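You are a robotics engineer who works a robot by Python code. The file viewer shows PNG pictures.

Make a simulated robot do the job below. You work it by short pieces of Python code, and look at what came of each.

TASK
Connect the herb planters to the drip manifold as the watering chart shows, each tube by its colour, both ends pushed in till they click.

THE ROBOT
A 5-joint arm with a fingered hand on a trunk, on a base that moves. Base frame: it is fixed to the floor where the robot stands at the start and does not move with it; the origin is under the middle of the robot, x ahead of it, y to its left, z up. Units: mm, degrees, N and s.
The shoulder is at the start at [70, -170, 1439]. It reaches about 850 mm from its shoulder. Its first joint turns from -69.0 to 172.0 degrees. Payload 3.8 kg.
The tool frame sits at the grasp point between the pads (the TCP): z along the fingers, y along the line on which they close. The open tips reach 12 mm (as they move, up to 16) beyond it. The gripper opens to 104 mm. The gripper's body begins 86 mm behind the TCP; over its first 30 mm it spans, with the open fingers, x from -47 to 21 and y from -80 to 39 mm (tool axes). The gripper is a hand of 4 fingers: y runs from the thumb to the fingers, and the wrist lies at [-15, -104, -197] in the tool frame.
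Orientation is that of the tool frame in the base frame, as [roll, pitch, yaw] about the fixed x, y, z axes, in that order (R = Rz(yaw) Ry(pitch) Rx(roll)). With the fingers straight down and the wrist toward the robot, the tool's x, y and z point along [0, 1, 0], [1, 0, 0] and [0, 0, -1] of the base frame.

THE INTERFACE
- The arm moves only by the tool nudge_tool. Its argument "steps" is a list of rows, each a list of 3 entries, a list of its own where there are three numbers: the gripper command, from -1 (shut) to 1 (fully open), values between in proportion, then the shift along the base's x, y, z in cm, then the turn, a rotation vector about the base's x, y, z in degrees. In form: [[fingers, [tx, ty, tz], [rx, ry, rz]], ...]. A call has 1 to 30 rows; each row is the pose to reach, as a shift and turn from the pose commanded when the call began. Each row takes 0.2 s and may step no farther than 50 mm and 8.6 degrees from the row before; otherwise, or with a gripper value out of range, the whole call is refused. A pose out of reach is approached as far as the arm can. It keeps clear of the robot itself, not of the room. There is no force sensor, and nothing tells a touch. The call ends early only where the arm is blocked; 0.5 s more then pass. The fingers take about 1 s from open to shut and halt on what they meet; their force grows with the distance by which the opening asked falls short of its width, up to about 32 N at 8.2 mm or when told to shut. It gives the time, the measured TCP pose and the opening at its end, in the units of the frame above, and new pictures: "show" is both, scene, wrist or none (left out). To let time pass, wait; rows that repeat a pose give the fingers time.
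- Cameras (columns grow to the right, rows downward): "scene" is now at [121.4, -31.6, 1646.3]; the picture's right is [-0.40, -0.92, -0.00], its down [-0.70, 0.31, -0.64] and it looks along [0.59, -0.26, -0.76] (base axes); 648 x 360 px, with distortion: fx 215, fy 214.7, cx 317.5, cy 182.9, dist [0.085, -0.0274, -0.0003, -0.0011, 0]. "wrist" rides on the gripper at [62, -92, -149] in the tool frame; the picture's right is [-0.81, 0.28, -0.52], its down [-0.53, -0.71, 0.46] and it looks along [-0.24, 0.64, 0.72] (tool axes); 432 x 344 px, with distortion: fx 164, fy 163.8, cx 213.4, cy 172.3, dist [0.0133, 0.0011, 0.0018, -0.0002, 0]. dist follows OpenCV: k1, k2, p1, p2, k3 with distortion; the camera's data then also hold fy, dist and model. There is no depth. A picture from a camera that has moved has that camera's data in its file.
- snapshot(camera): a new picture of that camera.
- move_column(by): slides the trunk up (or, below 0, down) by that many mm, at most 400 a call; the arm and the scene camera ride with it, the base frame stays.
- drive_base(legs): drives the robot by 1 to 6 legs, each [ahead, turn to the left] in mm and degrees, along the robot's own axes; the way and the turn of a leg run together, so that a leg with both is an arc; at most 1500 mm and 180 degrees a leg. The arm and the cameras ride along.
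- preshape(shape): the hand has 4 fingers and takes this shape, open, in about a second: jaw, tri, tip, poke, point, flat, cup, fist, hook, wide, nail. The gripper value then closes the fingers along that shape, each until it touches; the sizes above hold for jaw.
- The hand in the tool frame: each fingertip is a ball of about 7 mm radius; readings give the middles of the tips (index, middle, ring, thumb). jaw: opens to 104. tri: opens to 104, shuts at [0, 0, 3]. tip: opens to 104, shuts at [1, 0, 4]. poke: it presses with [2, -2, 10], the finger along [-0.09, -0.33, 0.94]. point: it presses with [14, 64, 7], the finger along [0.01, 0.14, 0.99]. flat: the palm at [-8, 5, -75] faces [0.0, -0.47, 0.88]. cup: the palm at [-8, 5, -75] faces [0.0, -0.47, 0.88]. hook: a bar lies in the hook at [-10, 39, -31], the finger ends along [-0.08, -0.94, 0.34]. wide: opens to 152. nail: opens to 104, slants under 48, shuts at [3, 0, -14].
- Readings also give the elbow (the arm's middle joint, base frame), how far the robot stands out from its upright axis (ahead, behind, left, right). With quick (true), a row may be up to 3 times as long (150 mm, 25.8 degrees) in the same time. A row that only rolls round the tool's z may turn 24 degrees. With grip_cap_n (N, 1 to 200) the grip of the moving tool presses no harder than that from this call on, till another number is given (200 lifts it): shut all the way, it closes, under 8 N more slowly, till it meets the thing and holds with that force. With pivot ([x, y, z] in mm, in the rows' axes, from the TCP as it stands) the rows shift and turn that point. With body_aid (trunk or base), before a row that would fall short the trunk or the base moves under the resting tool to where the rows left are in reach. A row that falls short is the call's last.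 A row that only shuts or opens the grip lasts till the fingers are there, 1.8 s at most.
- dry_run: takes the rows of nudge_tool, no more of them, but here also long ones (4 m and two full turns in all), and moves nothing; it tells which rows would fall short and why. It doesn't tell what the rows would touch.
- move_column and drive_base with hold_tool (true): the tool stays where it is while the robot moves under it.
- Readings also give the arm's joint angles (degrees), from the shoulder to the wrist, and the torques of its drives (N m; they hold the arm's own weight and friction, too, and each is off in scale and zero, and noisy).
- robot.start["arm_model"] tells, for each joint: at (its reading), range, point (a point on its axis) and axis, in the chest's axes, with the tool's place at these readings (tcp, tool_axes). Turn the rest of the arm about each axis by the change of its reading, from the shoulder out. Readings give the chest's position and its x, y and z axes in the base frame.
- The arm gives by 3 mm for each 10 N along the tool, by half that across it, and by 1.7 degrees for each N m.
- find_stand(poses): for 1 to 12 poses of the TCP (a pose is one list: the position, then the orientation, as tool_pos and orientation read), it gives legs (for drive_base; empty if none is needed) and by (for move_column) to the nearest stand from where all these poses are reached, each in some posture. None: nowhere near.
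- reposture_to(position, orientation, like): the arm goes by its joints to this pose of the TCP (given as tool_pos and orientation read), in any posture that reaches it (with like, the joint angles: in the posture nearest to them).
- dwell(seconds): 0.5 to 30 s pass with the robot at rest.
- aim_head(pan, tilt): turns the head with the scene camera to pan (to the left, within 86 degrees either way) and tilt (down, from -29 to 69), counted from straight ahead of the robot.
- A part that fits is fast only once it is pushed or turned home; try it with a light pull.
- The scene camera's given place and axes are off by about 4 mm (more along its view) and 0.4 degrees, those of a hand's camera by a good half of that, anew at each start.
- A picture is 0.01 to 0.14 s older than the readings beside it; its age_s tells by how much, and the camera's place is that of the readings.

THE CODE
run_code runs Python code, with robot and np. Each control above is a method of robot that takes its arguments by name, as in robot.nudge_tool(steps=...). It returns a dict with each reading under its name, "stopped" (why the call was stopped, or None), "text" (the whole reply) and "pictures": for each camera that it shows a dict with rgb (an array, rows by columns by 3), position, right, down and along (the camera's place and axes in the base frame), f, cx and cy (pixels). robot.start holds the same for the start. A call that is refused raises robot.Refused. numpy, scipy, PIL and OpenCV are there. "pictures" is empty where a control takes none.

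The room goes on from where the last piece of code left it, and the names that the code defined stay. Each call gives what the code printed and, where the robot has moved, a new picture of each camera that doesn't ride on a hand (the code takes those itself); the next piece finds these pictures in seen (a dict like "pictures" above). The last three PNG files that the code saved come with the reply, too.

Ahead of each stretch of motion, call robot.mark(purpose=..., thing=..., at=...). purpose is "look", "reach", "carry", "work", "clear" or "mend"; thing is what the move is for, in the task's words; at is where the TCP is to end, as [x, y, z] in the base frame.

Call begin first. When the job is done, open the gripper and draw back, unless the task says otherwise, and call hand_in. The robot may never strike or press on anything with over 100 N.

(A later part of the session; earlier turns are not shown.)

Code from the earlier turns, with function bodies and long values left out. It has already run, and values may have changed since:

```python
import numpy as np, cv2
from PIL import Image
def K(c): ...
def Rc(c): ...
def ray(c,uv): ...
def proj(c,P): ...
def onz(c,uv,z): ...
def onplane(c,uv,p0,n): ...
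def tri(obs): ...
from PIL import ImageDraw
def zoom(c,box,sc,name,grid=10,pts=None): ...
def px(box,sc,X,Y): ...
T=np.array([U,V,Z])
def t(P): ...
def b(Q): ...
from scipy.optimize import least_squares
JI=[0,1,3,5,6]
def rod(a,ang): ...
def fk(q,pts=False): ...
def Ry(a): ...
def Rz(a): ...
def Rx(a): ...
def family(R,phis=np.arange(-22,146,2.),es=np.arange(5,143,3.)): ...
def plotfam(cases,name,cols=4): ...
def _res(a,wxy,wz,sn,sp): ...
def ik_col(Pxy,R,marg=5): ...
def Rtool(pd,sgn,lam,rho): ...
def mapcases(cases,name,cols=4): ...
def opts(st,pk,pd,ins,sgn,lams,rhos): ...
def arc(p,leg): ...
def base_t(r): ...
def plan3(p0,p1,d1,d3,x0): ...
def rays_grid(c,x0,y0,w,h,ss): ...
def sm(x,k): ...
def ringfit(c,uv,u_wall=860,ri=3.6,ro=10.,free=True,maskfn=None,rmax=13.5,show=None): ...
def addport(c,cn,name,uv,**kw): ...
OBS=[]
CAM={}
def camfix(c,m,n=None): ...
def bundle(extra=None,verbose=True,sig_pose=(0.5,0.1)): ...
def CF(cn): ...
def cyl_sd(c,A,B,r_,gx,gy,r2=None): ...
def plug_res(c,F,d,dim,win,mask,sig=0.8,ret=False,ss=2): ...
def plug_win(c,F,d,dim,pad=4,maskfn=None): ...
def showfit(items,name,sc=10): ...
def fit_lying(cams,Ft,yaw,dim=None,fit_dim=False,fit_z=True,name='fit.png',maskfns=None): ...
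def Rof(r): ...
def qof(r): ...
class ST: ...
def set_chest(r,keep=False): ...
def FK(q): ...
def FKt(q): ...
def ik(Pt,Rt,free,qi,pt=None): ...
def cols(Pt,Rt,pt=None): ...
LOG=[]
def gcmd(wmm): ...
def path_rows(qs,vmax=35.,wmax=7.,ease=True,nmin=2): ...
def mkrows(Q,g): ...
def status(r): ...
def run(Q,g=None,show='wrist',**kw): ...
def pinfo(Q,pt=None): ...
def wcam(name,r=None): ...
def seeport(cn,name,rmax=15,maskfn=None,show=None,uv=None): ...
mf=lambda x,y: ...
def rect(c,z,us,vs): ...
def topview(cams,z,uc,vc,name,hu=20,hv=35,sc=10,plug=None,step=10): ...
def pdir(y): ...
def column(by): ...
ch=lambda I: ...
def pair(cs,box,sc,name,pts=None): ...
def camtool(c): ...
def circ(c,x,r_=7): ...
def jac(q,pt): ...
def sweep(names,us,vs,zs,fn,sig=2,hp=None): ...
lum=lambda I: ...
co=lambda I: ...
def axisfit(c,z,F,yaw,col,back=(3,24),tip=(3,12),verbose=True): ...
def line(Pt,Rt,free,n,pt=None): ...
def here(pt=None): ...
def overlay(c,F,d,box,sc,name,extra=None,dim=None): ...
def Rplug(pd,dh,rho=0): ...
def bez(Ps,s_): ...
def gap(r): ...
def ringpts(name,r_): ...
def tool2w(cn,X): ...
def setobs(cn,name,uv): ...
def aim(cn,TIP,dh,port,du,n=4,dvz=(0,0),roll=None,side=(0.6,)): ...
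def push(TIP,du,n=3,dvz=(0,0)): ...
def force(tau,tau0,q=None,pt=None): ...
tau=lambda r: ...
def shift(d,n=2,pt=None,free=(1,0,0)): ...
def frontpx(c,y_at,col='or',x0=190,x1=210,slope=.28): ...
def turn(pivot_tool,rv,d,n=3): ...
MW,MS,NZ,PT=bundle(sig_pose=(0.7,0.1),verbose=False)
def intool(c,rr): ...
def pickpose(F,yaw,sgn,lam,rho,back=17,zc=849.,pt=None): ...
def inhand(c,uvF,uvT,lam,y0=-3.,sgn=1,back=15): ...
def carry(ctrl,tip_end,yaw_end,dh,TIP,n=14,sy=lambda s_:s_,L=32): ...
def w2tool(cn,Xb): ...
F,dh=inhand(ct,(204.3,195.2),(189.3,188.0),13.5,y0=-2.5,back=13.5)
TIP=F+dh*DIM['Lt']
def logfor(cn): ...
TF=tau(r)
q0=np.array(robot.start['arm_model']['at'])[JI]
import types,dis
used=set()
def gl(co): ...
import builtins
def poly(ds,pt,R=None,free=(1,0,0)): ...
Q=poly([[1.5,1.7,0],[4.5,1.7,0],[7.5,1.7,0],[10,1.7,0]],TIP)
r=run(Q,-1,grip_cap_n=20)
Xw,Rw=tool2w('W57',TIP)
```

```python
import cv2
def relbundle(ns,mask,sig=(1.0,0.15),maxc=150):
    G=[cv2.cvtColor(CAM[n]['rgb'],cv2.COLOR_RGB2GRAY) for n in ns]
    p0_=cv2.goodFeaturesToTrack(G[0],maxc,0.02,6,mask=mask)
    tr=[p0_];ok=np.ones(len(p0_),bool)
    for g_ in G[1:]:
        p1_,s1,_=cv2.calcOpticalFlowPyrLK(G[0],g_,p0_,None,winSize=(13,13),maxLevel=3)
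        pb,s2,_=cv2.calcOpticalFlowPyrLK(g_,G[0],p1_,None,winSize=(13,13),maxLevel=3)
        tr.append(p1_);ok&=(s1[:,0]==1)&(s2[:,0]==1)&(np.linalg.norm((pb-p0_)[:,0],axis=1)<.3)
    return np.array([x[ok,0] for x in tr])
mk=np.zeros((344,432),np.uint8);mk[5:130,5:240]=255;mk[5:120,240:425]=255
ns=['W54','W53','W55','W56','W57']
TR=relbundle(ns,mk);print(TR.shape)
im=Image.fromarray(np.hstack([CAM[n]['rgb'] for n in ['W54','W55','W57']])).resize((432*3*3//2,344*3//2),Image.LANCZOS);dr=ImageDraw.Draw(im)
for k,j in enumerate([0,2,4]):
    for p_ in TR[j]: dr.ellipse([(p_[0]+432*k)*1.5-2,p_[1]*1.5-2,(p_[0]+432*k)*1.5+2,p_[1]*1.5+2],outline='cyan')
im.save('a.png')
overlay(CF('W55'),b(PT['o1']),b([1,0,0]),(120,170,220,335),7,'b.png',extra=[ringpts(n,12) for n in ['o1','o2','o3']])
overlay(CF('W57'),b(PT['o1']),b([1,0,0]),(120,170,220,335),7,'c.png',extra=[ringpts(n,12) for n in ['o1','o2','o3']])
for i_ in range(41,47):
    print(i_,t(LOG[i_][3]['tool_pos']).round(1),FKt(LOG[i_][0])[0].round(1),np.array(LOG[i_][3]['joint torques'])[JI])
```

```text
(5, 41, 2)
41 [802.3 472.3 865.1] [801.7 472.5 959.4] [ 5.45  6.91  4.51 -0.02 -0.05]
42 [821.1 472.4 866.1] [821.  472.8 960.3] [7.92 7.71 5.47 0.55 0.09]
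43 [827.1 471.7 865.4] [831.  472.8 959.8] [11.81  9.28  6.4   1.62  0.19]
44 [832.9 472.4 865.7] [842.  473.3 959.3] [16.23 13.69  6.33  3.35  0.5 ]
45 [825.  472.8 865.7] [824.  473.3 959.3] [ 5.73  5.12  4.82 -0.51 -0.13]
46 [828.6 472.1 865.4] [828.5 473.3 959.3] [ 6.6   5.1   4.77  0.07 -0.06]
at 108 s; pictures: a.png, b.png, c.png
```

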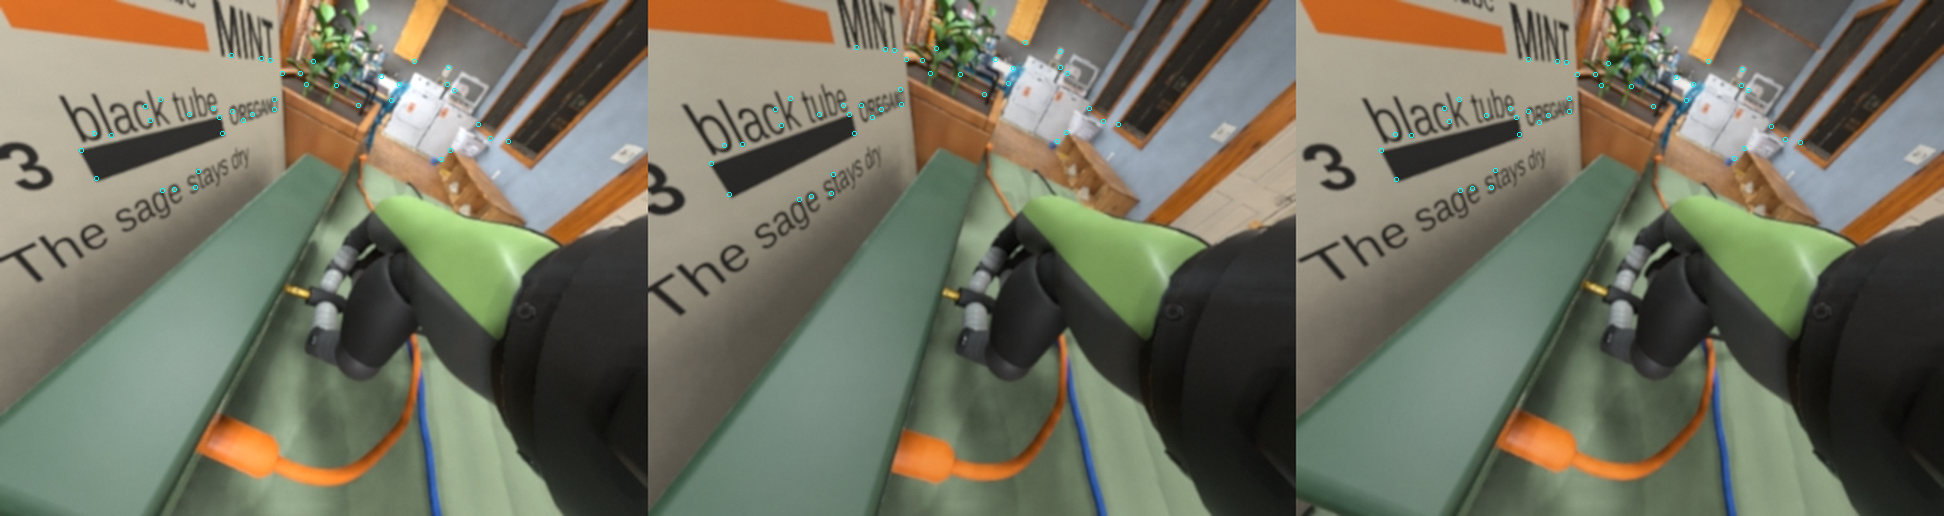

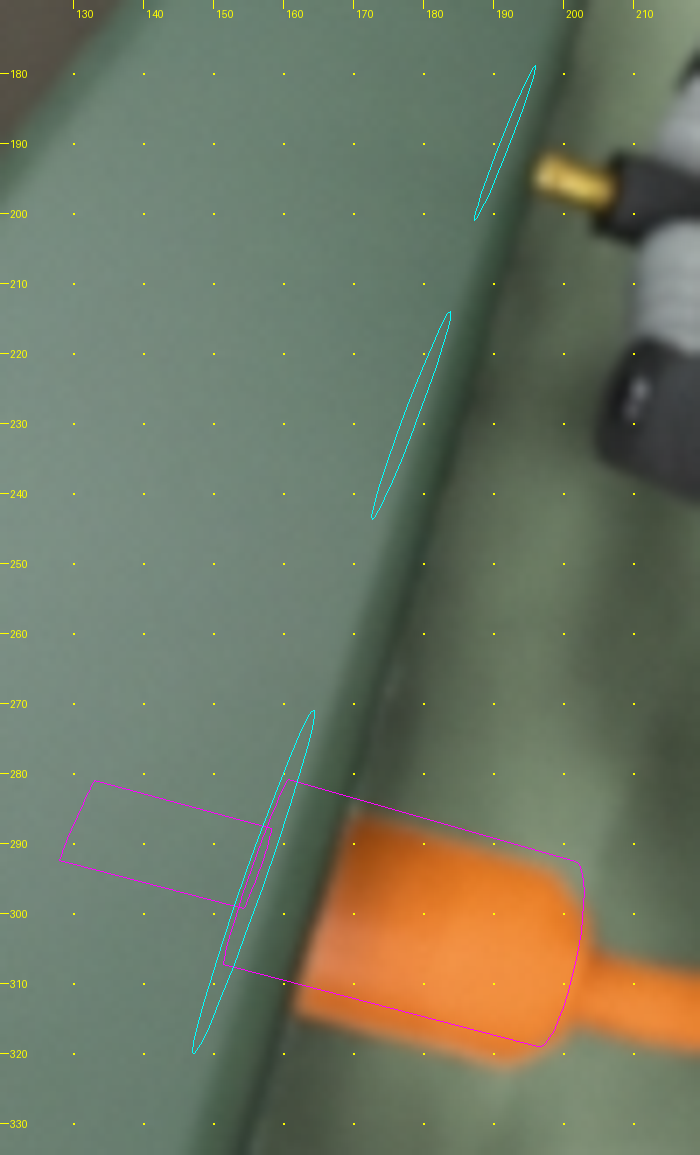

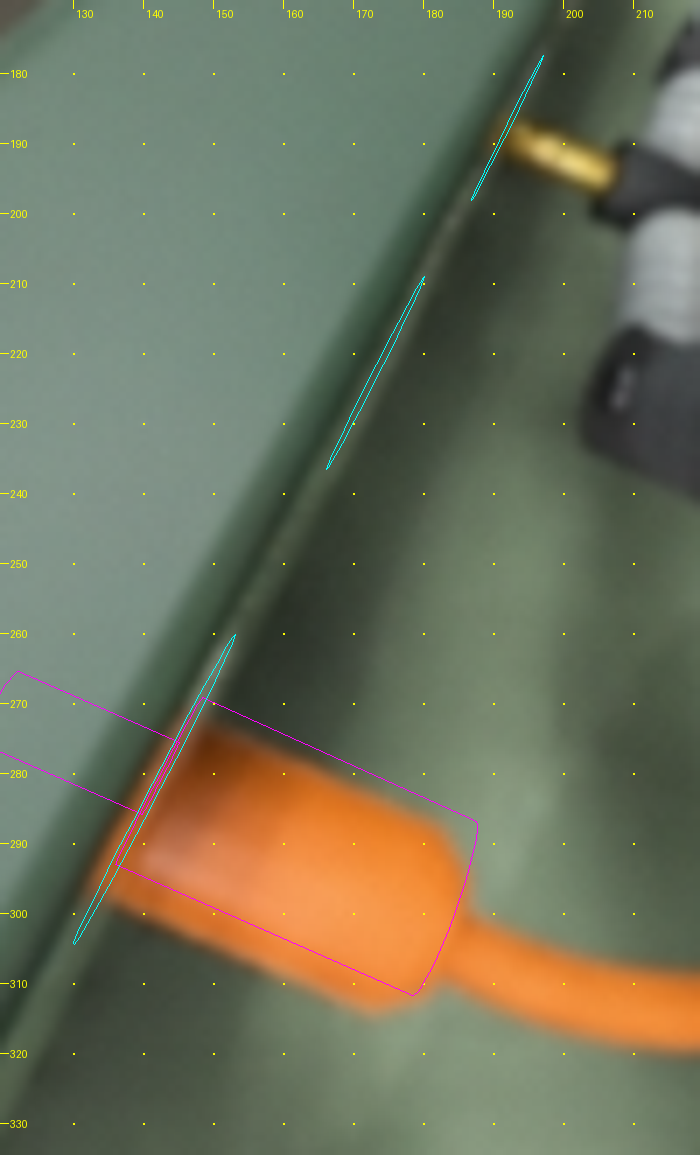

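```python
from scipy.ndimage import map_coordinates
def plugmid(cn,port,du,col='or'):
    """pixel of the middle across a seated plug at du from the face"""
    cf=CF(cn);X=b(PT[port]+[du,0,0]);p=proj(cf,X)[0];d=proj(cf,X+b([-3,0,0]))[0]-p;d/=np.linalg.norm(d);n_=np.array([-d[1],d[0]])
    s_=np.arange(-24,24,.1);rgb=CAM[cn]['rgb'].astype(float);out=[]
    for k in(-2,0,2):
        P_=p+k*d+np.outer(s_,n_);v_=[map_coordinates(rgb[...,j],P_.T[::-1],order=1) for j in range(3)]
        m=(v_[0]-v_[1]) if col=='or' else (v_[2]-v_[1]);on=np.nonzero(m>(m.max()+np.median(m[:30]))/2*0.8)[0];out.append((s_[on[0]]+s_[on[-1]])/2)
    return p+np.mean(out)*n_,n_,np.mean(out)
OB={n:plugmid(n,'o1',-15) for n in ns};print({n:round(OB[n][2],1) for n in ns})
def solve_rel(ns,TR,OB,sp=1.2,sr=0.2):
    base=[camfix(CAM[n],MW) for n in ns];N=TR.shape[1]
    def cams(x): return [camfix(c_,x[6*i:6*i+6]) for i,c_ in enumerate(base)]
    r0=np.array([ray(base[0],p_) for p_ in TR[0]]);o0=np.array(base[0]['position'])
    def f(x):
        cs=cams(x);y=x[6*len(ns):].reshape(N,3);X=o0+(r0+y[:,1:2]*base[0]['right']*.005+y[:,2:3]*base[0]['down']*.005)/(np.abs(y[:,:1])*.002+1e-5)
        out=[((proj(c_,X)-TR[i])/.3).ravel() for i,c_ in enumerate(cs)]
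        out.append(np.array([(proj(c_,b(PT['o1']+[-15,0,0]))[0]-OB[n][0])@OB[n][1]/.4 for n,c_ in zip(ns,cs)]))
        out.append((x[:6*len(ns)].reshape(-1,6)/[sp,sp,sp,sr,sr,sr]).ravel());return np.concatenate(out)
    so=least_squares(f,np.r_[np.zeros(6*len(ns)),np.tile([1.,0,0],N)],loss='soft_l1',max_nfev=60);print('rms',np.sqrt(np.mean(so.fun**2)).round(2));return so.x[:6*len(ns)].reshape(-1,6)
NN=solve_rel(ns,TR,OB)
for n,x in zip(ns,NN):
    NZ[n]=x;print(n,x.round(2),'model tip',t(tool2w(n,TIP)[0]).round(1),'ring px',proj(CF(n),b(PT['o3']))[0].round(1))
ims=[]
for n in ['W54','W55','W56','W57']:
    overlay(CF(n),b(PT['o3']+[-15.8,0,0]),b([1,0,0]),(175,172,225,212),16,'a.png',extra=[ringpts('o3',12)]);ims.append(np.array(Image.open('a.png')))
Image.fromarray(np.vstack([np.hstack(ims[:2]),np.hstack(ims[2:])])).save('a.png')
```

```text
{'W54': np.float64(0.6), 'W53': np.float64(0.7), 'W55': np.float64(3.6), 'W56': np.float64(-0.8), 'W57': np.float64(4.5)}
rms 1.81
W54 [-0.27  0.01  0.74  0.   -0.09  0.05] model tip [850.2  86.2 878.7] ring px [191.5 189.9]
W53 [-0.26 -0.11  0.14  0.08  0.02  0.  ] model tip [830.1  86.6 875.2] ring px [173.9 179.8]
W55 [-0.15 -0.95  1.43  0.    0.06 -0.1 ] model tip [850.2  84.6 878.4] ring px [191.4 190.8]
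W56 [ 1.07 -0.09 -1.57  0.06  0.06  0.09] model tip [843.6  87.3 880.5] ring px [185.6 187.4]
W57 [ 0.59 -1.42  1.39  0.04  0.01 -0.05] model tip [849.7  88.2 880.2] ring px [191.3 189.3]
at 108 s; pictures: a.png
```

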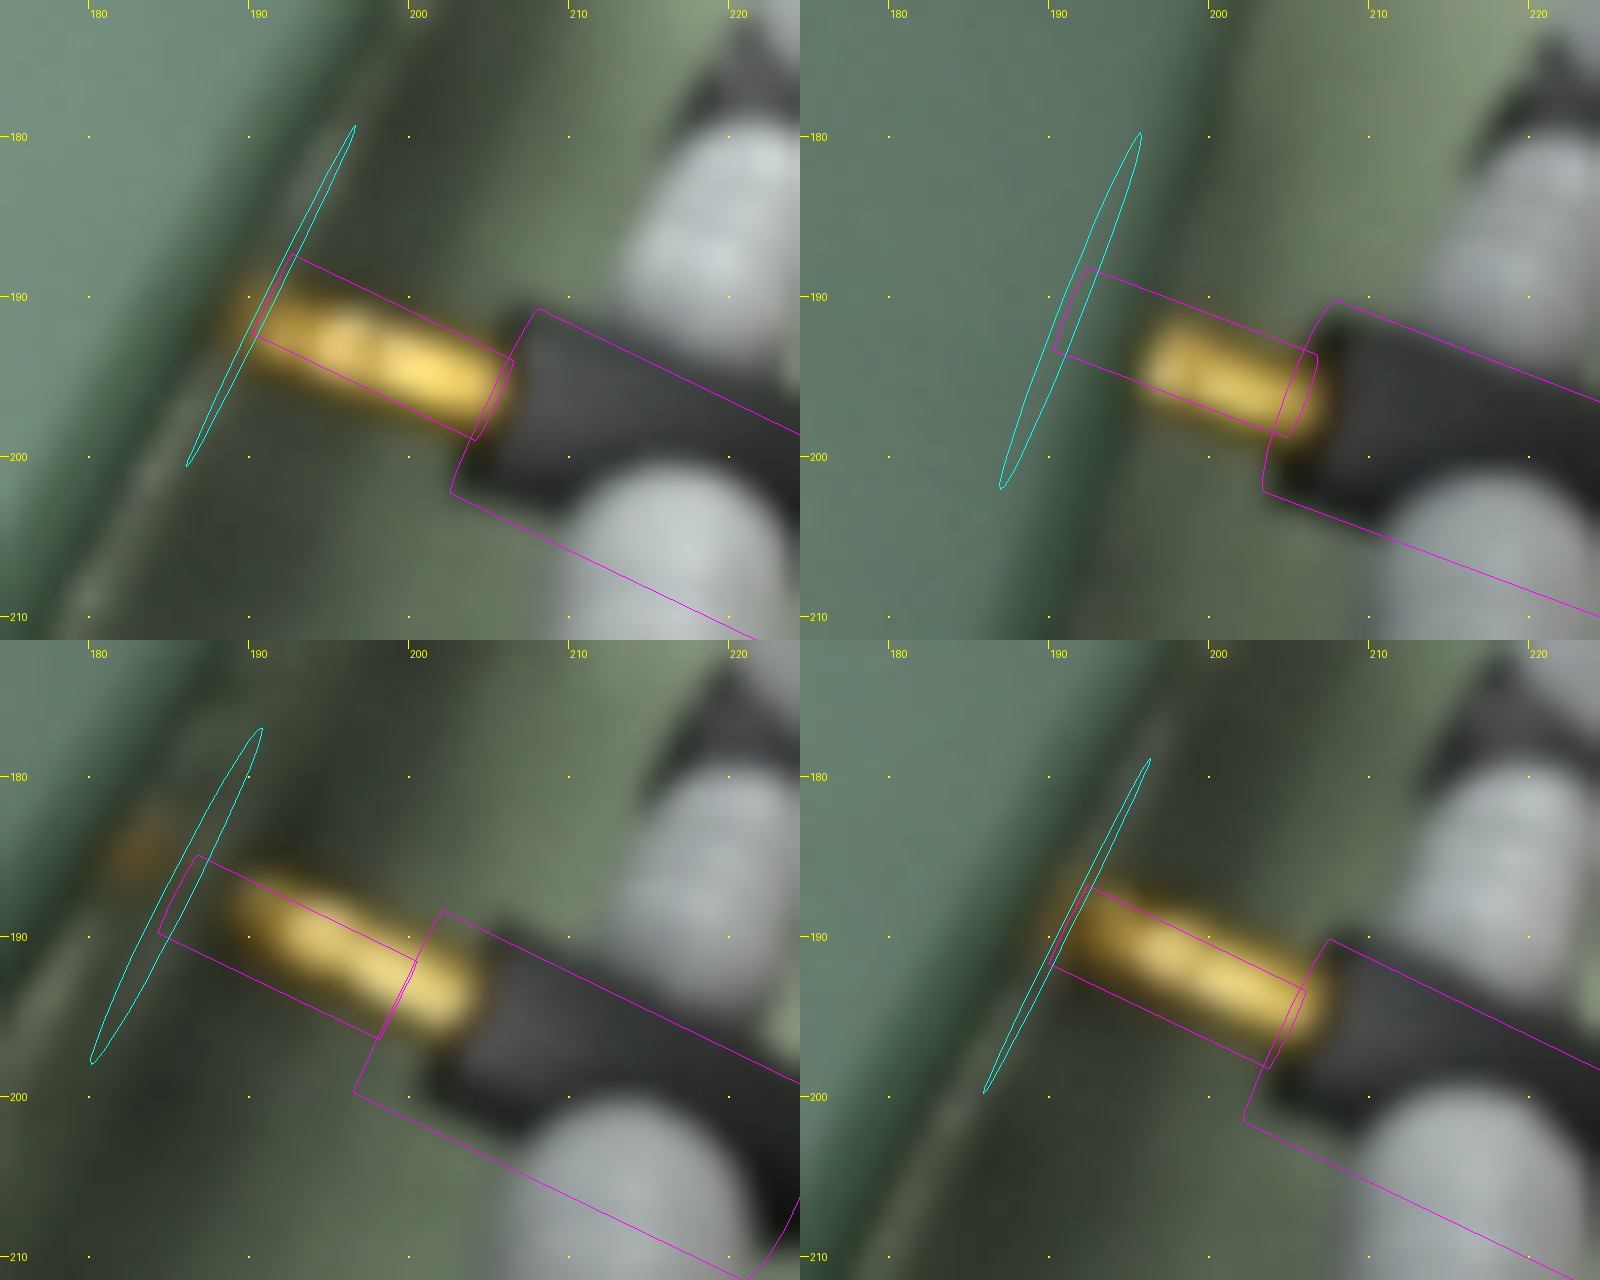

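```python
Q=turn(TIP+[-2,0,0],[0,0,-3],[4,1.3,1.8],3)
r=run(Q,-1,grip_cap_n=20);c=wcam('W58',r);print(gap(r))
force(tau(r),TF)
def fixo1(cn,port='o1',col='or'):
    p,n_,e=plugmid(cn,port,-15,col);cf=CF(cn);dep=np.linalg.norm(b(PT[port])-cf['position']);NZ[cn]=NZ.get(cn,np.zeros(6))+np.r_[-e*n_*dep/164*.55,0,0,0,0];print('plug off',round(e,1),'->',round(plugmid(cn,port,-15,col)[2],1))
fixo1('W58')
Xw,Rw=tool2w('W58',TIP);print(t(Xw).round(1),(T@Rw@dh).round(3))
overlay(CF('W58'),b(PT['o3']+[-15.8,0,0]),b([1,0,0]),(165,155,250,230),12,'a.png',extra=[ringpts(n,12) for n in ['o2','o3','o4']])
```

```text
t 109.6 stop None | tcp [822.   86.6 869.8] err [-7.5 -1.3 -3.4] rot err [ 0.18 -0.03 -0.24] | w 4.5 tips [4.7, 8.2, -12.2] [2.1, -11.8, -15.4]
   q [-11.3  46.5  50.4 -54.7 126.3] dq [-0.7  -0.24 -0.13  0.47  0.76] tau [ 7.79 18.67  4.56  1.5   0.28]
20.0
F on hand [-9.1 -1.3 -2. ] +- [1.  1.3 1.6] resid [ 1.6  -0.16 -0.3  -0.02 -0.02]
plug off 1.1 -> 0.3
[850.7  89.6 881.3] [ 0.999 -0.054  0.002]
at 110 s; pictures: scene, a.png
```

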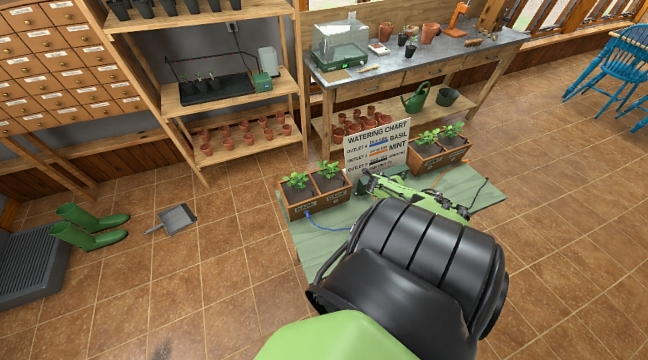

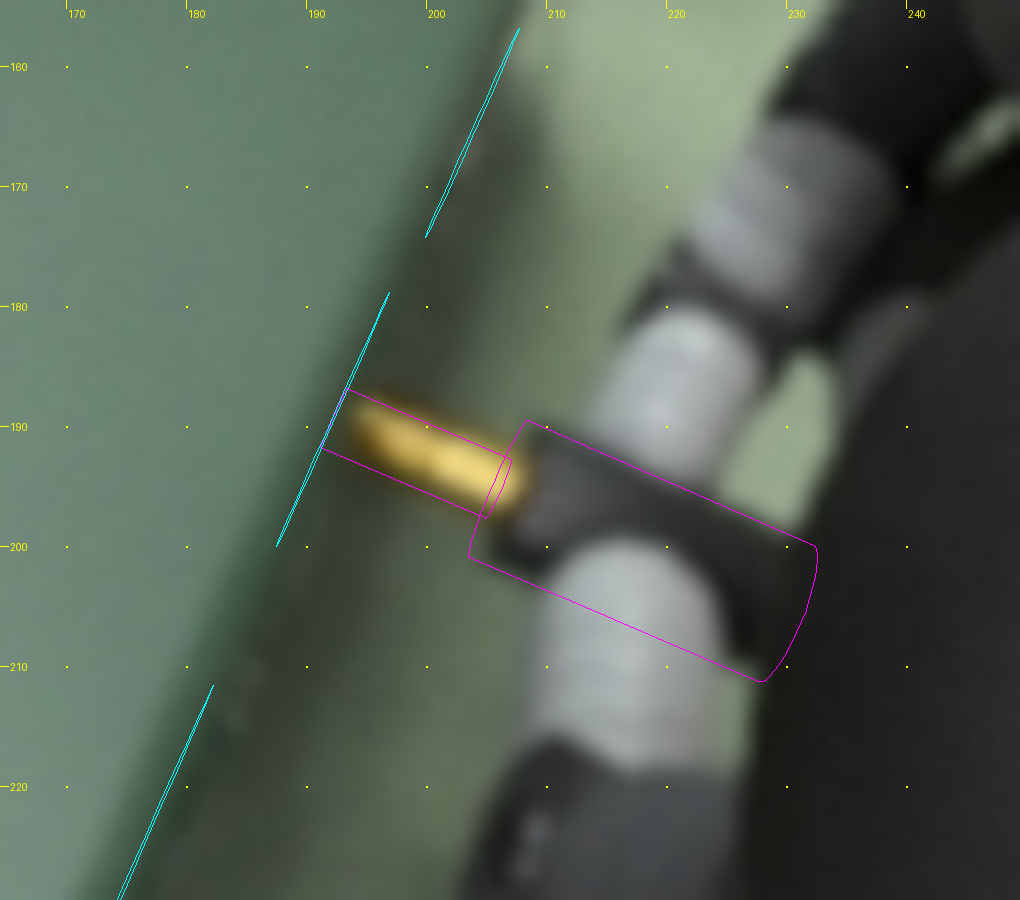

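```python
rows_=[]
for n in CAM:
    cf=CF(n);X=b(PT['o3']);v_=X-cf['position'];dep=v_@cf['along']
    if dep<=0: continue
    p=proj(cf,X)[0];H,W=CAM[n]['rgb'].shape[:2]
    if 15<p[0]<W-15 and 15<p[1]<H-15: rows_.append((np.linalg.norm(v_),n,p,t(cf['position'])))
for x in rows_: print(round(x[0]),x[1],x[2].round(0),x[3].round(0),end=' | ')
print();print([(o[0],o[1]) for o in OBS])
```

```text
683 W0 [216.  71.] [ 273. -181. 1130.] | 1057 S0 [297. 170.] [ 125.   15. 1646.] | 1019 S2 [385. 182.] [ 413.  604. 1643.] | 329 W3 [375. 230.] [ 696.  302. 1078.] | 1019 S3 [385. 181.] [ 413.  604. 1643.] | 314 W6 [388. 240.] [ 700.  301. 1056.] | 318 W10 [384. 240.] [ 710.  301. 1070.] | 250 W11 [194. 152.] [ 807.  280. 1034.] | 254 W12 [205. 158.] [ 823.  286. 1036.] | 256 W13 [207. 159.] [ 827.  287. 1038.] | 255 W14 [211. 159.] [ 832.  287. 1037.] | 254 W15 [210. 160.] [ 832.  286. 1037.] | 247 W16 [207. 152.] [ 824.  283. 1029.] | 247 W17 [207. 152.] [ 824.  283. 1029.] | 247 W18 [207. 153.] [ 825.  283. 1030.] | 250 W19 [203. 152.] [ 846.  288. 1029.] | 248 W20 [204. 151.] [ 850.  287. 1028.] | 249 W21 [208. 151.] [ 856.  287. 1029.] | 250 W22 [207. 151.] [ 851.  289. 1028.] | 250 W23 [206. 151.] [ 851.  288. 1029.] | 1004 S24 [386. 179.] [ 413.  604. 1623.] | 963 S29 [390. 170.] [ 413.  604. 1566.] | 497 W30 [407. 201.] [ 667.  519. 1045.] | 963 S30 [390. 170.] [ 413.  604. 1566.] | 492 W34 [415. 198.] [669. 530. 998.] | 504 W35 [382. 208.] [ 669.  528. 1048.] | 493 W36 [324.  94.] [ 773.  546. 1045.] | 467 W37 [262.  26.] [ 837.  527. 1040.] | 467 W38 [260.  27.] [ 864.  527. 1038.] | 467 W39 [261.  29.] [ 870.  526. 1039.] | 468 W40 [263.  31.] [ 875.  527. 1039.] | 467 W41 [261.  27.] [ 866.  527. 1039.] | 957 S41 [390. 169.] [ 414.  603. 1559.] | 467 W42 [263.  27.] [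 869.  527. 1037.] | 471 W43 [269.  33.] [ 853.  531. 1040.] | 469 W44 [269.  30.] [ 852.  529. 1037.] | 464 W45 [256.  25.] [ 868.  525. 1036.] | 476 W46 [261.  39.] [ 842.  532. 1051.] | 531 W47a [236.  85.] [ 842.  532. 1171.] | 402 W47 [371. 165.] [ 563.  331. 1023.] | 402 W48 [371. 165.] [ 563.  331. 1023.] | 398 W49 [380. 158.] [554. 332. 990.] | 400 W50 [382. 157.] [553. 334. 989.] | 400 W51 [376. 161.] [ 557.  331. 1003.] | 192 W52 [168. 198.] [ 824.  200. 1034.] | 170 W53 [174. 180.] [ 825.  201. 1004.] | 171 W54 [192. 190.] [ 844.  201. 1007.] | 169 W55 [191. 191.] [ 859.  200. 1006.] | 173 W56 [186. 187.] [ 837.  203. 1008.] | 173 W57 [191. 189.] [ 844.  204. 1008.] | 175 W58 [192. 189.] [ 850.  205. 1009.] | 
[('W2', 'sage'), ('W2', 'basil'), ('W2', 'o1'), ('W2', 'o2'), ('W0', 'sage'), ('W0', 'o1'), ('W0', 'o2'), ('W0', 'o3'), ('W0', 'o4'), ('W0', 'o5'), ('W0', 'mint'), ('S0', 'basil'), ('S0', 'oreg'), ('S0', 'sage'), ('S0', 'o1'), ('S0', 'o2'), ('S0', 'o3'), ('S0', 'o4'), ('S0', 'o5'), ('S0', 'mint'), ('S2', 'basil'), ('S2', 'sage'), ('S2', 'mint'), ('S2', 'oreg'), ('W3', 'sage'), ('W3', 'basil'), ('W4', 'sage'), ('W4', 'basil'), ('W6', 'sage'), ('W6', 'basil'), ('W5a', 'sage'), ('W5a', 'basil'), ('W5', 'sage'), ('W5', 'basil'), ('W10', 'sage'), ('W10', 'basil'), ('W11', 'o1'), ('W29', 'basil'), ('W29', 'sage')]
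at 110 s; pictures: none, as the robot has not moved
```

```python
ims=[]
for n in ['W0','W3','W6','W11','W52','W47a']:
    cf=CF(n);p=proj(cf,b(PT['o3']))[0];h_=22 if n in('W0','W47a') else 40;box=(int(p[0]-h_),int(p[1]-h_),int(p[0]-h_)+2*h_,int(p[1]-h_)+2*h_)
    overlay(cf,b([0,0,0]),b([1,0,0]),box,8,'a.png',extra=[ringpts(k,12) for k in ['o1','o2','o3','o4','o5']]);im=Image.open('a.png').resize((600,600));ImageDraw.Draw(im).text((20,20),n,fill='red');ims.append(np.array(im))
Image.fromarray(np.vstack([np.hstack(ims[:3]),np.hstack(ims[3:])])).save('a.png')
```

```text
at 110 s; pictures: a.png
```

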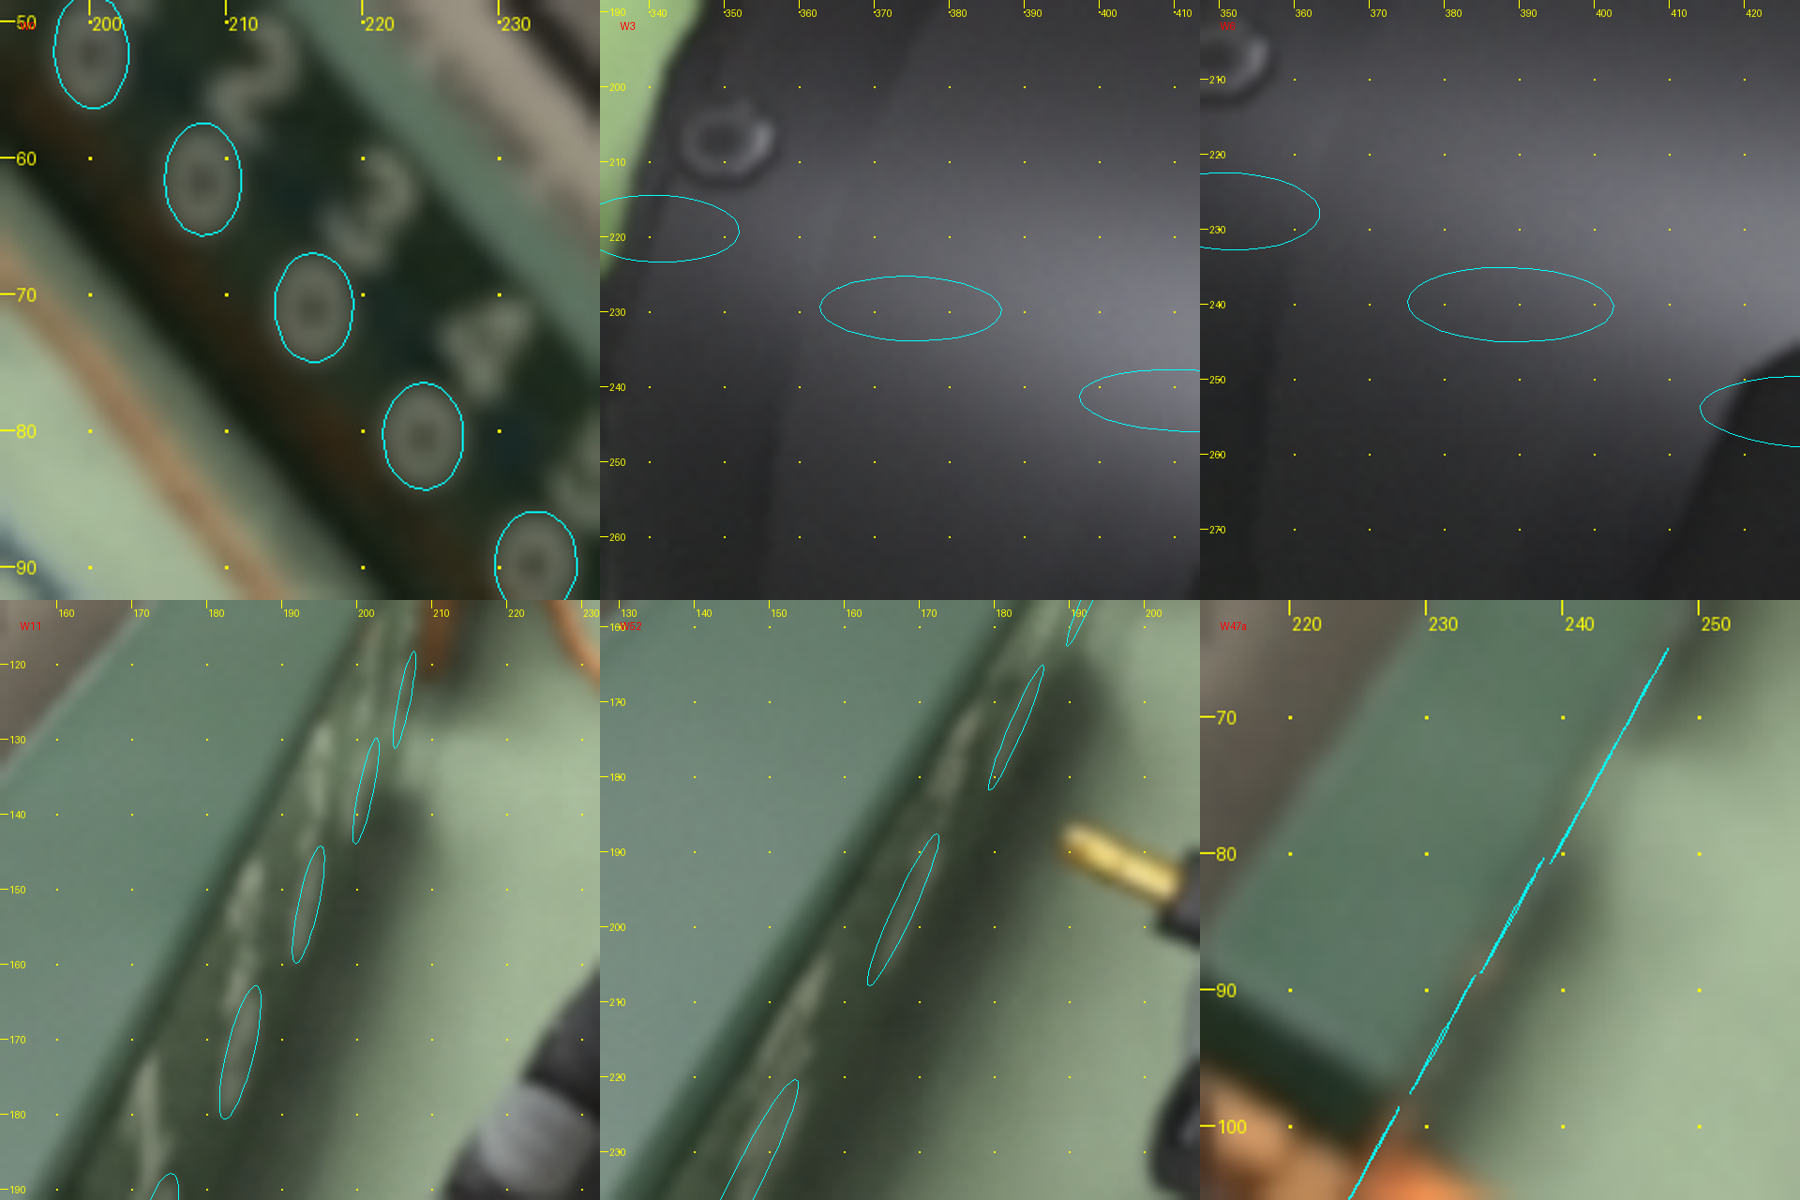

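```python
ims=[]
for n in ['W10','W11','W12','W13','W14','W15']:
    cf=CF(n);e,i_=logfor(n);r_=LOG[i_][3];print(n,i_,t(r_['tool_pos']).round(1),np.array(r_['joint torques'])[JI],r_['fingertips'][0],r_['fingertips'][3],LOG[i_][0].round(1),LOG[i_][1])
    overlay(cf,b(PT['o1']+[-15.8,0,0]),b([1,0,0]),(160,180,220,230),10,'a.png',extra=[ringpts(k,12) for k in ['o1']]);im=Image.open('a.png');ImageDraw.Draw(im).text((20,20),n,fill='red');ims.append(np.array(im))
Image.fromarray(np.vstack([np.hstack(ims[:3]),np.hstack(ims[3:])])).save('a.png')
ims=[]
for n in ['W29','W3','W5']:
    cf=CF(n);k='basil' if n=='W29' else 'sage';p=proj(cf,b(PT[k]))[0];box=(int(p[0]-15),int(p[1]-15),int(p[0]-15)+30,int(p[1]-15)+30)
    overlay(cf,b([0,0,0]),b([1,0,0]),box,20,'b.png',extra=[ringpts(k,12),ringpts(k,2.8)]);ims.append(np.array(Image.open('b.png')))
Image.fromarray(np.hstack(ims)).save('b.png')
```

```text
W10 10 [799.7 307.7 909.1] [-0.08 11.05  1.06  0.35  0.04] [0.8, 9.2, 5.3] [1.6, -13.8, 3.5] [-47.8  66.7  82.2   9.4 103.7] [ 499.7  458.4 1418.6]
W11 11 [804.1 172.1 882.7] [-0.05 12.63  2.55 -0.48  0.05] [0.8, 9.2, 5.3] [1.6, -13.8, 3.5] [-29.   49.9  84.4 -70.2 151.4] [ 499.7  458.4 1418.6]
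W12 12 [818.9 174.7 887.9] [ 1.42 12.03  1.89 -0.42 -0.03] [1.1, 7.6, 5.5] [1.6, -13.8, 3.5] [-26.4  50.   83.3 -71.4 145.5] [ 499.7  458.4 1418.6]
W13 13 [822.9 174.2 890.9] [ 2.58 14.15  3.02  0.19  0.13] [1.1, 7.6, 5.5] [1.5, -13.1, 3.1] [-25.1  49.8  82.2 -71.2 144.5] [ 499.7  458.4 1418.6]
W14 14 [827.2 174.7 889.3] [ 1.510e+00  1.185e+01  1.700e+00 -2.600e-01 -1.000e-02] [0.7, 7.3, 4.4] [-0.8, -5.9, 2.7] [-24.2  49.6  81.5 -71.  143.8] [ 499.7  458.4 1418.6]
W15 15 [828.  173.6 889. ] [ 1.43 12.98  2.35 -0.36  0.02] [-0.2, 18.8, 3.2] [0.0, -21.0, 2.8] [-24.2  49.6  81.5 -71.  143.8] [ 499.7  458.4 1418.6]
at 110 s; pictures: a.png, b.png
```

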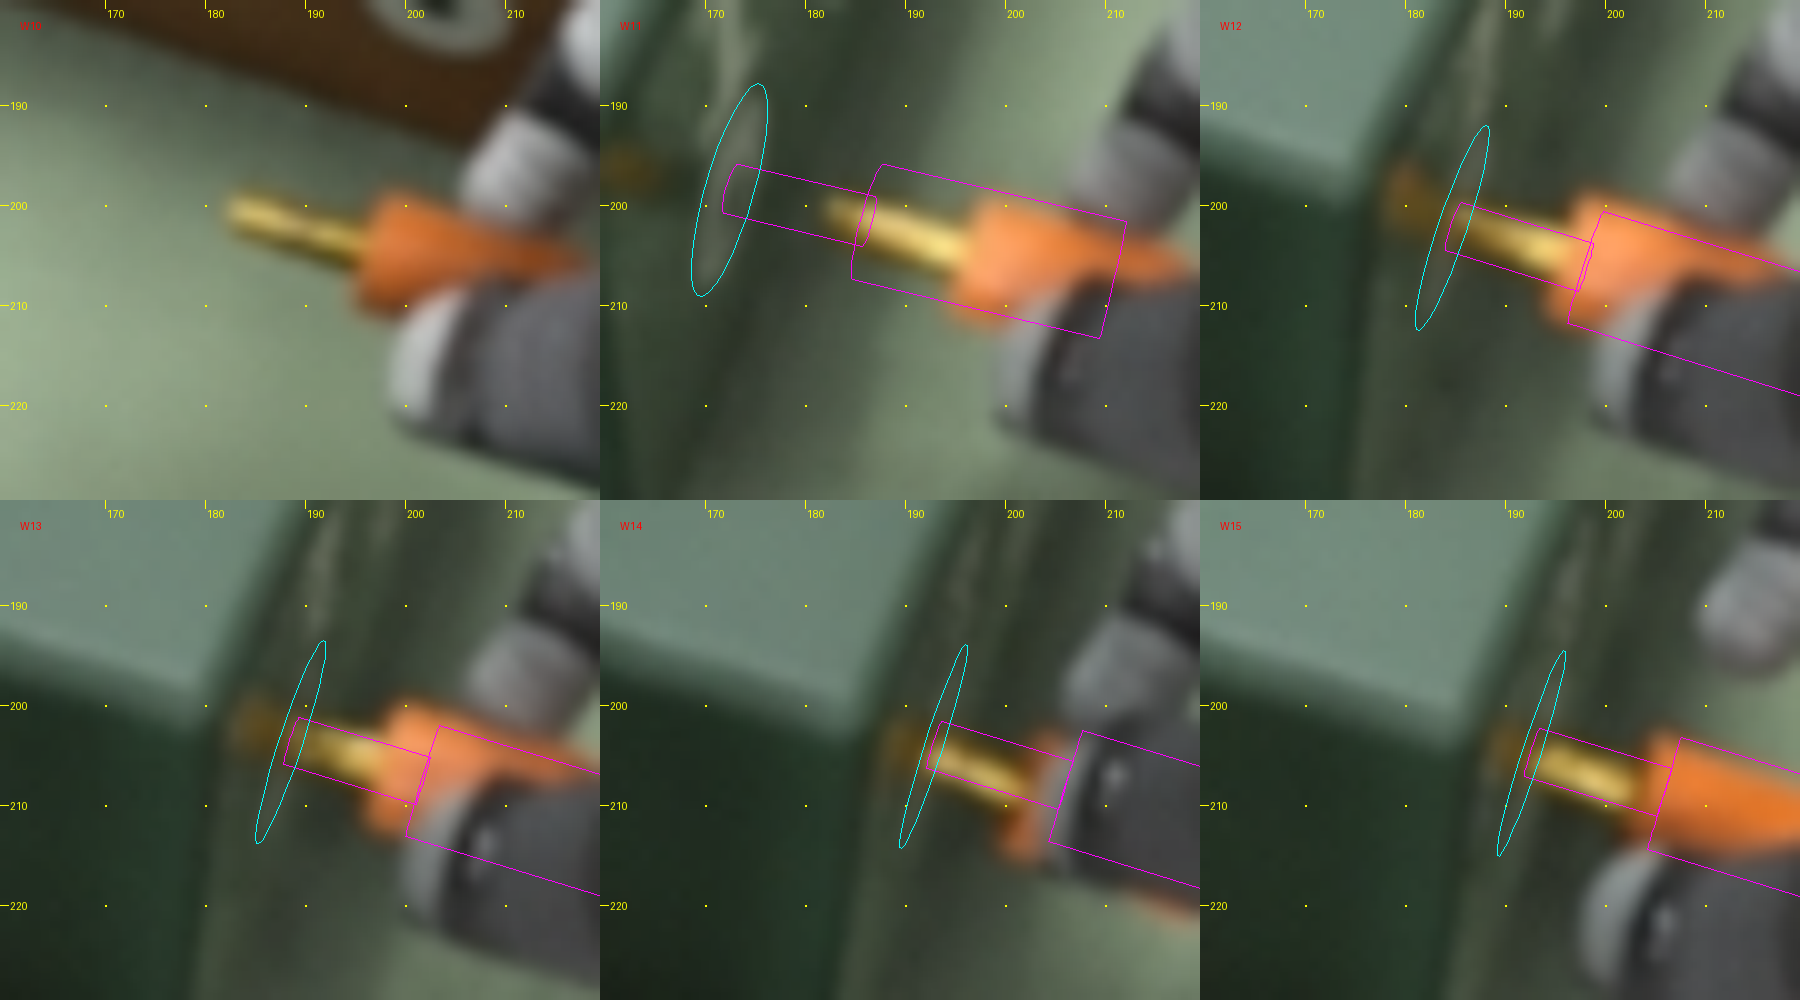

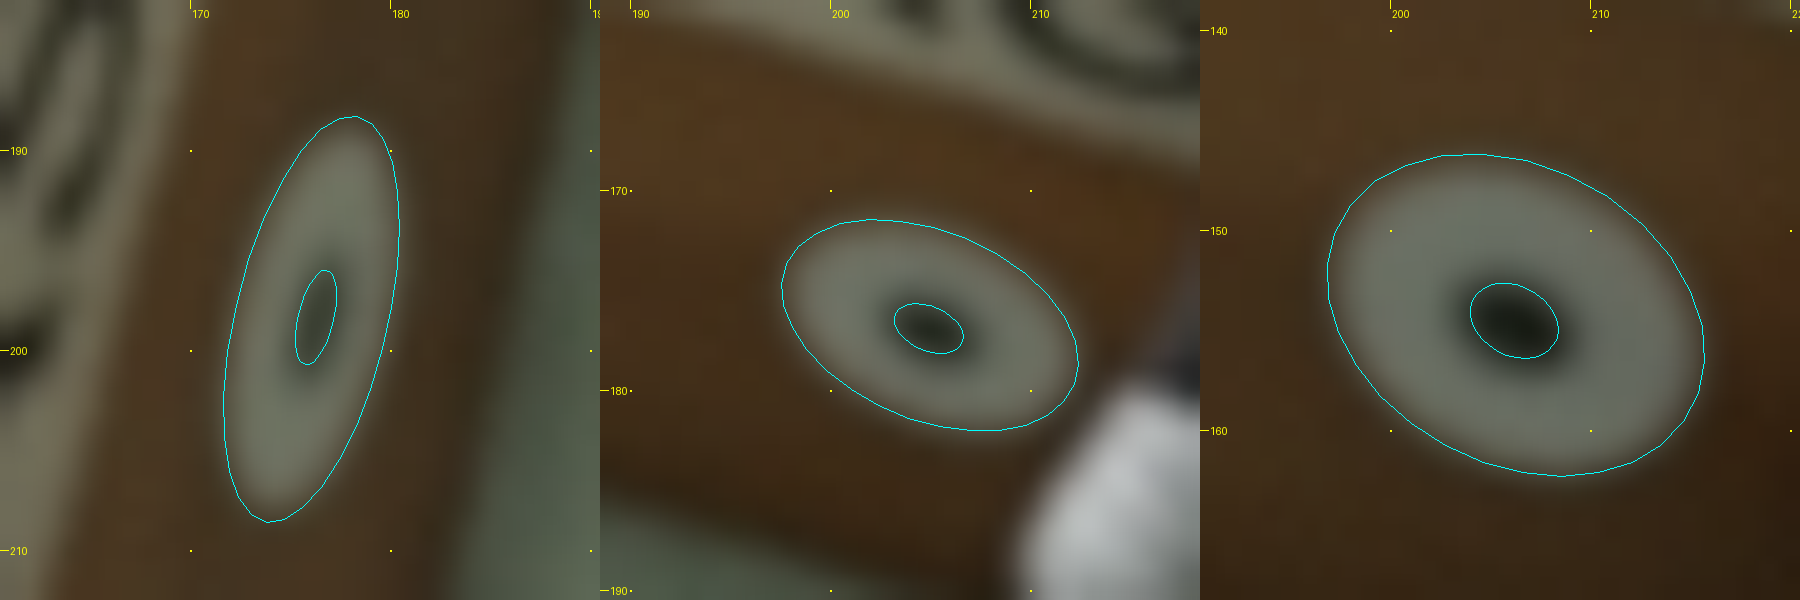

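```python
robot.mark(purpose='mend',thing='black tube, left plug: line it up with outlet 3 again',at=b([818,86,870]).round().tolist())
Q=turn(TIP+[-3,0,0],[0,0,3],[-9.5,0,0],2)
r=run(Q,-1,grip_cap_n=18);c=wcam('W59',r);print(gap(r))
force(tau(r),TF)
ns=['W54','W53','W56','W57','W58','W59'];NZ.pop('W58',None)
for n in ns: NZ.pop(n,None)
TR=relbundle(ns,mk);OB={n:plugmid(n,'o1',-15) for n in ns};NN=solve_rel(ns,TR,OB)
for n,x in zip(ns,NN):
    NZ[n]=x;print(n,x.round(2),'model tip',t(tool2w(n,TIP)[0]).round(1),'ring px',proj(CF(n),b(PT['o3']))[0].round(1))
overlay(CF('W59'),b(PT['o3']+[-19,0,0]),b([1,0,0]),(175,170,235,215),18,'a.png',extra=[ringpts('o3',12)])
```

```text
t 110.5 stop None | tcp [819.9  88.6 871.3] err [-0.3  2.  -1.9] rot err [ 0.27 -0.03 -0.07] | w 4.5 tips [5.6, 8.0, -13.1] [4.1, -11.9, -16.6]
   q [-14.9  47.3  53.8 -53.3 126.8] dq [ 0.1  -0.22 -0.29  0.39  0.08] tau [ 2.92 15.2   2.34  0.16  0.08]
19.9
F on hand [-1.3 -1.4 -0.8] +- [1.1 1.4 1.7] resid [ 0.72 -0.33 -0.1  -0.01  0.02]
rms 1.93
W54 [-0.47  0.09  0.65  0.06 -0.03  0.11] model tip [850.3  86.2 878.8] ring px [191.6 190. ]
W53 [ 0.79  0.31  0.02  0.11  0.07 -0.04] model tip [828.8  86.6 875.4] ring px [172.8 179.5]
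W56 [ 1.07 -0.21 -1.67  0.05  0.15  0.07] model tip [843.4  87.3 880.7] ring px [185.4 187.5]
W57 [ 0.43 -1.41  1.27  0.09  0.04 -0.02] model tip [849.8  88.2 880.4] ring px [191.4 189.4]
W58 [-0.5  -0.83 -0.36  0.13 -0.03  0.16] model tip [851.8  89.5 881.8] ring px [193.1 190.1]
W59 [-0.38 -0.1  -0.14  0.11  0.02  0.19] model tip [849.   92.9 883.3] ring px [191.5 187.9]
at 111 s; pictures: scene, a.png
```

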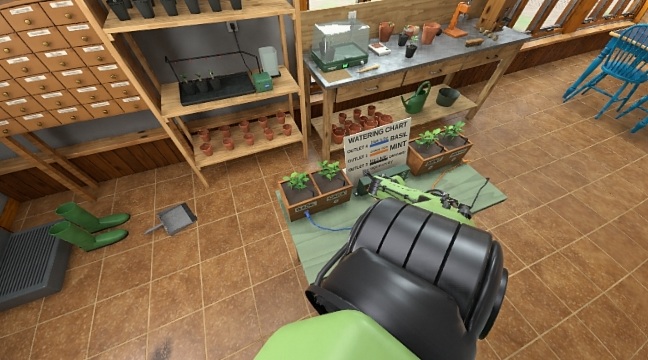

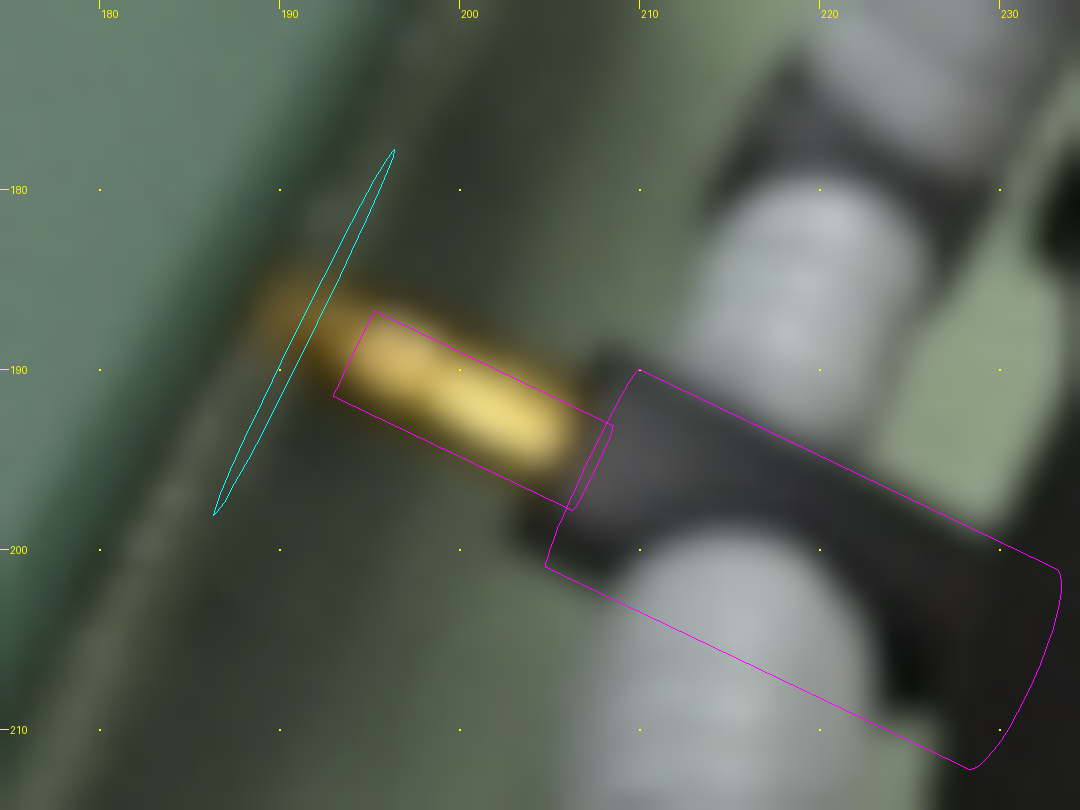

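```python
Q=poly([[-4,-0.5,-0.8]],TIP)
r=run(Q,-1,grip_cap_n=18);c=wcam('W60',r);print(gap(r))
force(tau(r),TF)
def refine(ns,show=True):
    for n in ns: NZ.pop(n,None)
    TR=relbundle(ns,mk);OB={n:plugmid(n,'o1',-15) for n in ns};NN=solve_rel(ns,TR,OB)
    for n,x in zip(ns,NN):
        NZ[n]=x;print(n,'model tip',t(tool2w(n,TIP)[0]).round(1),'ring px',proj(CF(n),b(PT['o3']))[0].round(1))
refine(['W54','W53','W56','W57','W58','W59','W60'])
print((t(r['tool_pos'])+T@Rof(r)@TIP).round(1),(lambda P,R:(P+R@TIP).round(1))(*FKt(qof(r))),here(TIP)[0].round(1))
overlay(CF('W60'),b(PT['o3']+[-19,0,0]),b([1,0,0]),(175,170,235,215),18,'a.png',extra=[ringpts('o3',12)])
pair([CAM['W56'],CAM['W59'],CAM['W60']],(180,172,235,222),10,'b.png')
```

```text
t 111.2 stop None | tcp [816.1  88.4 869.5] err [-0.1  2.4 -2.9] rot err [ 0.32 -0.13  0.03] | w 4.9 tips [3.6, 7.2, -13.3] [4.0, -12.7, -15.2]
   q [-15.6  47.3  54.3 -53.4 127.4] dq [ 0.28 -0.26 -0.46  0.37  0.03] tau [ 1.75 14.01  1.04 -0.24 -0.03]
19.9
F on hand [-0.3  0.6  2.2] +- [1.1 1.4 1.7] resid [ 1.06 -0.28 -0.14 -0.02  0.01]
rms 2.16
W54 model tip [849.9  86.3 878.9] ring px [191.2 189.8]
W53 model tip [829.7  86.6 875.1] ring px [173.6 179.6]
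W56 model tip [843.5  87.3 880.2] ring px [185.7 187.2]
W57 model tip [849.6  88.2 880. ] ring px [191.3 189.1]
W58 model tip [851.1  89.5 881.7] ring px [192.5 189.8]
W59 model tip [848.7  92.8 883. ] ring px [191.3 187.6]
W60 model tip [845.3  92.5 881.6] ring px [188.6 185.6]
[844.7  93.5 882.8] [844.4  92.  883.3] [844.9  91.2 885.6]
at 111 s; pictures: scene, a.png, b.png
```

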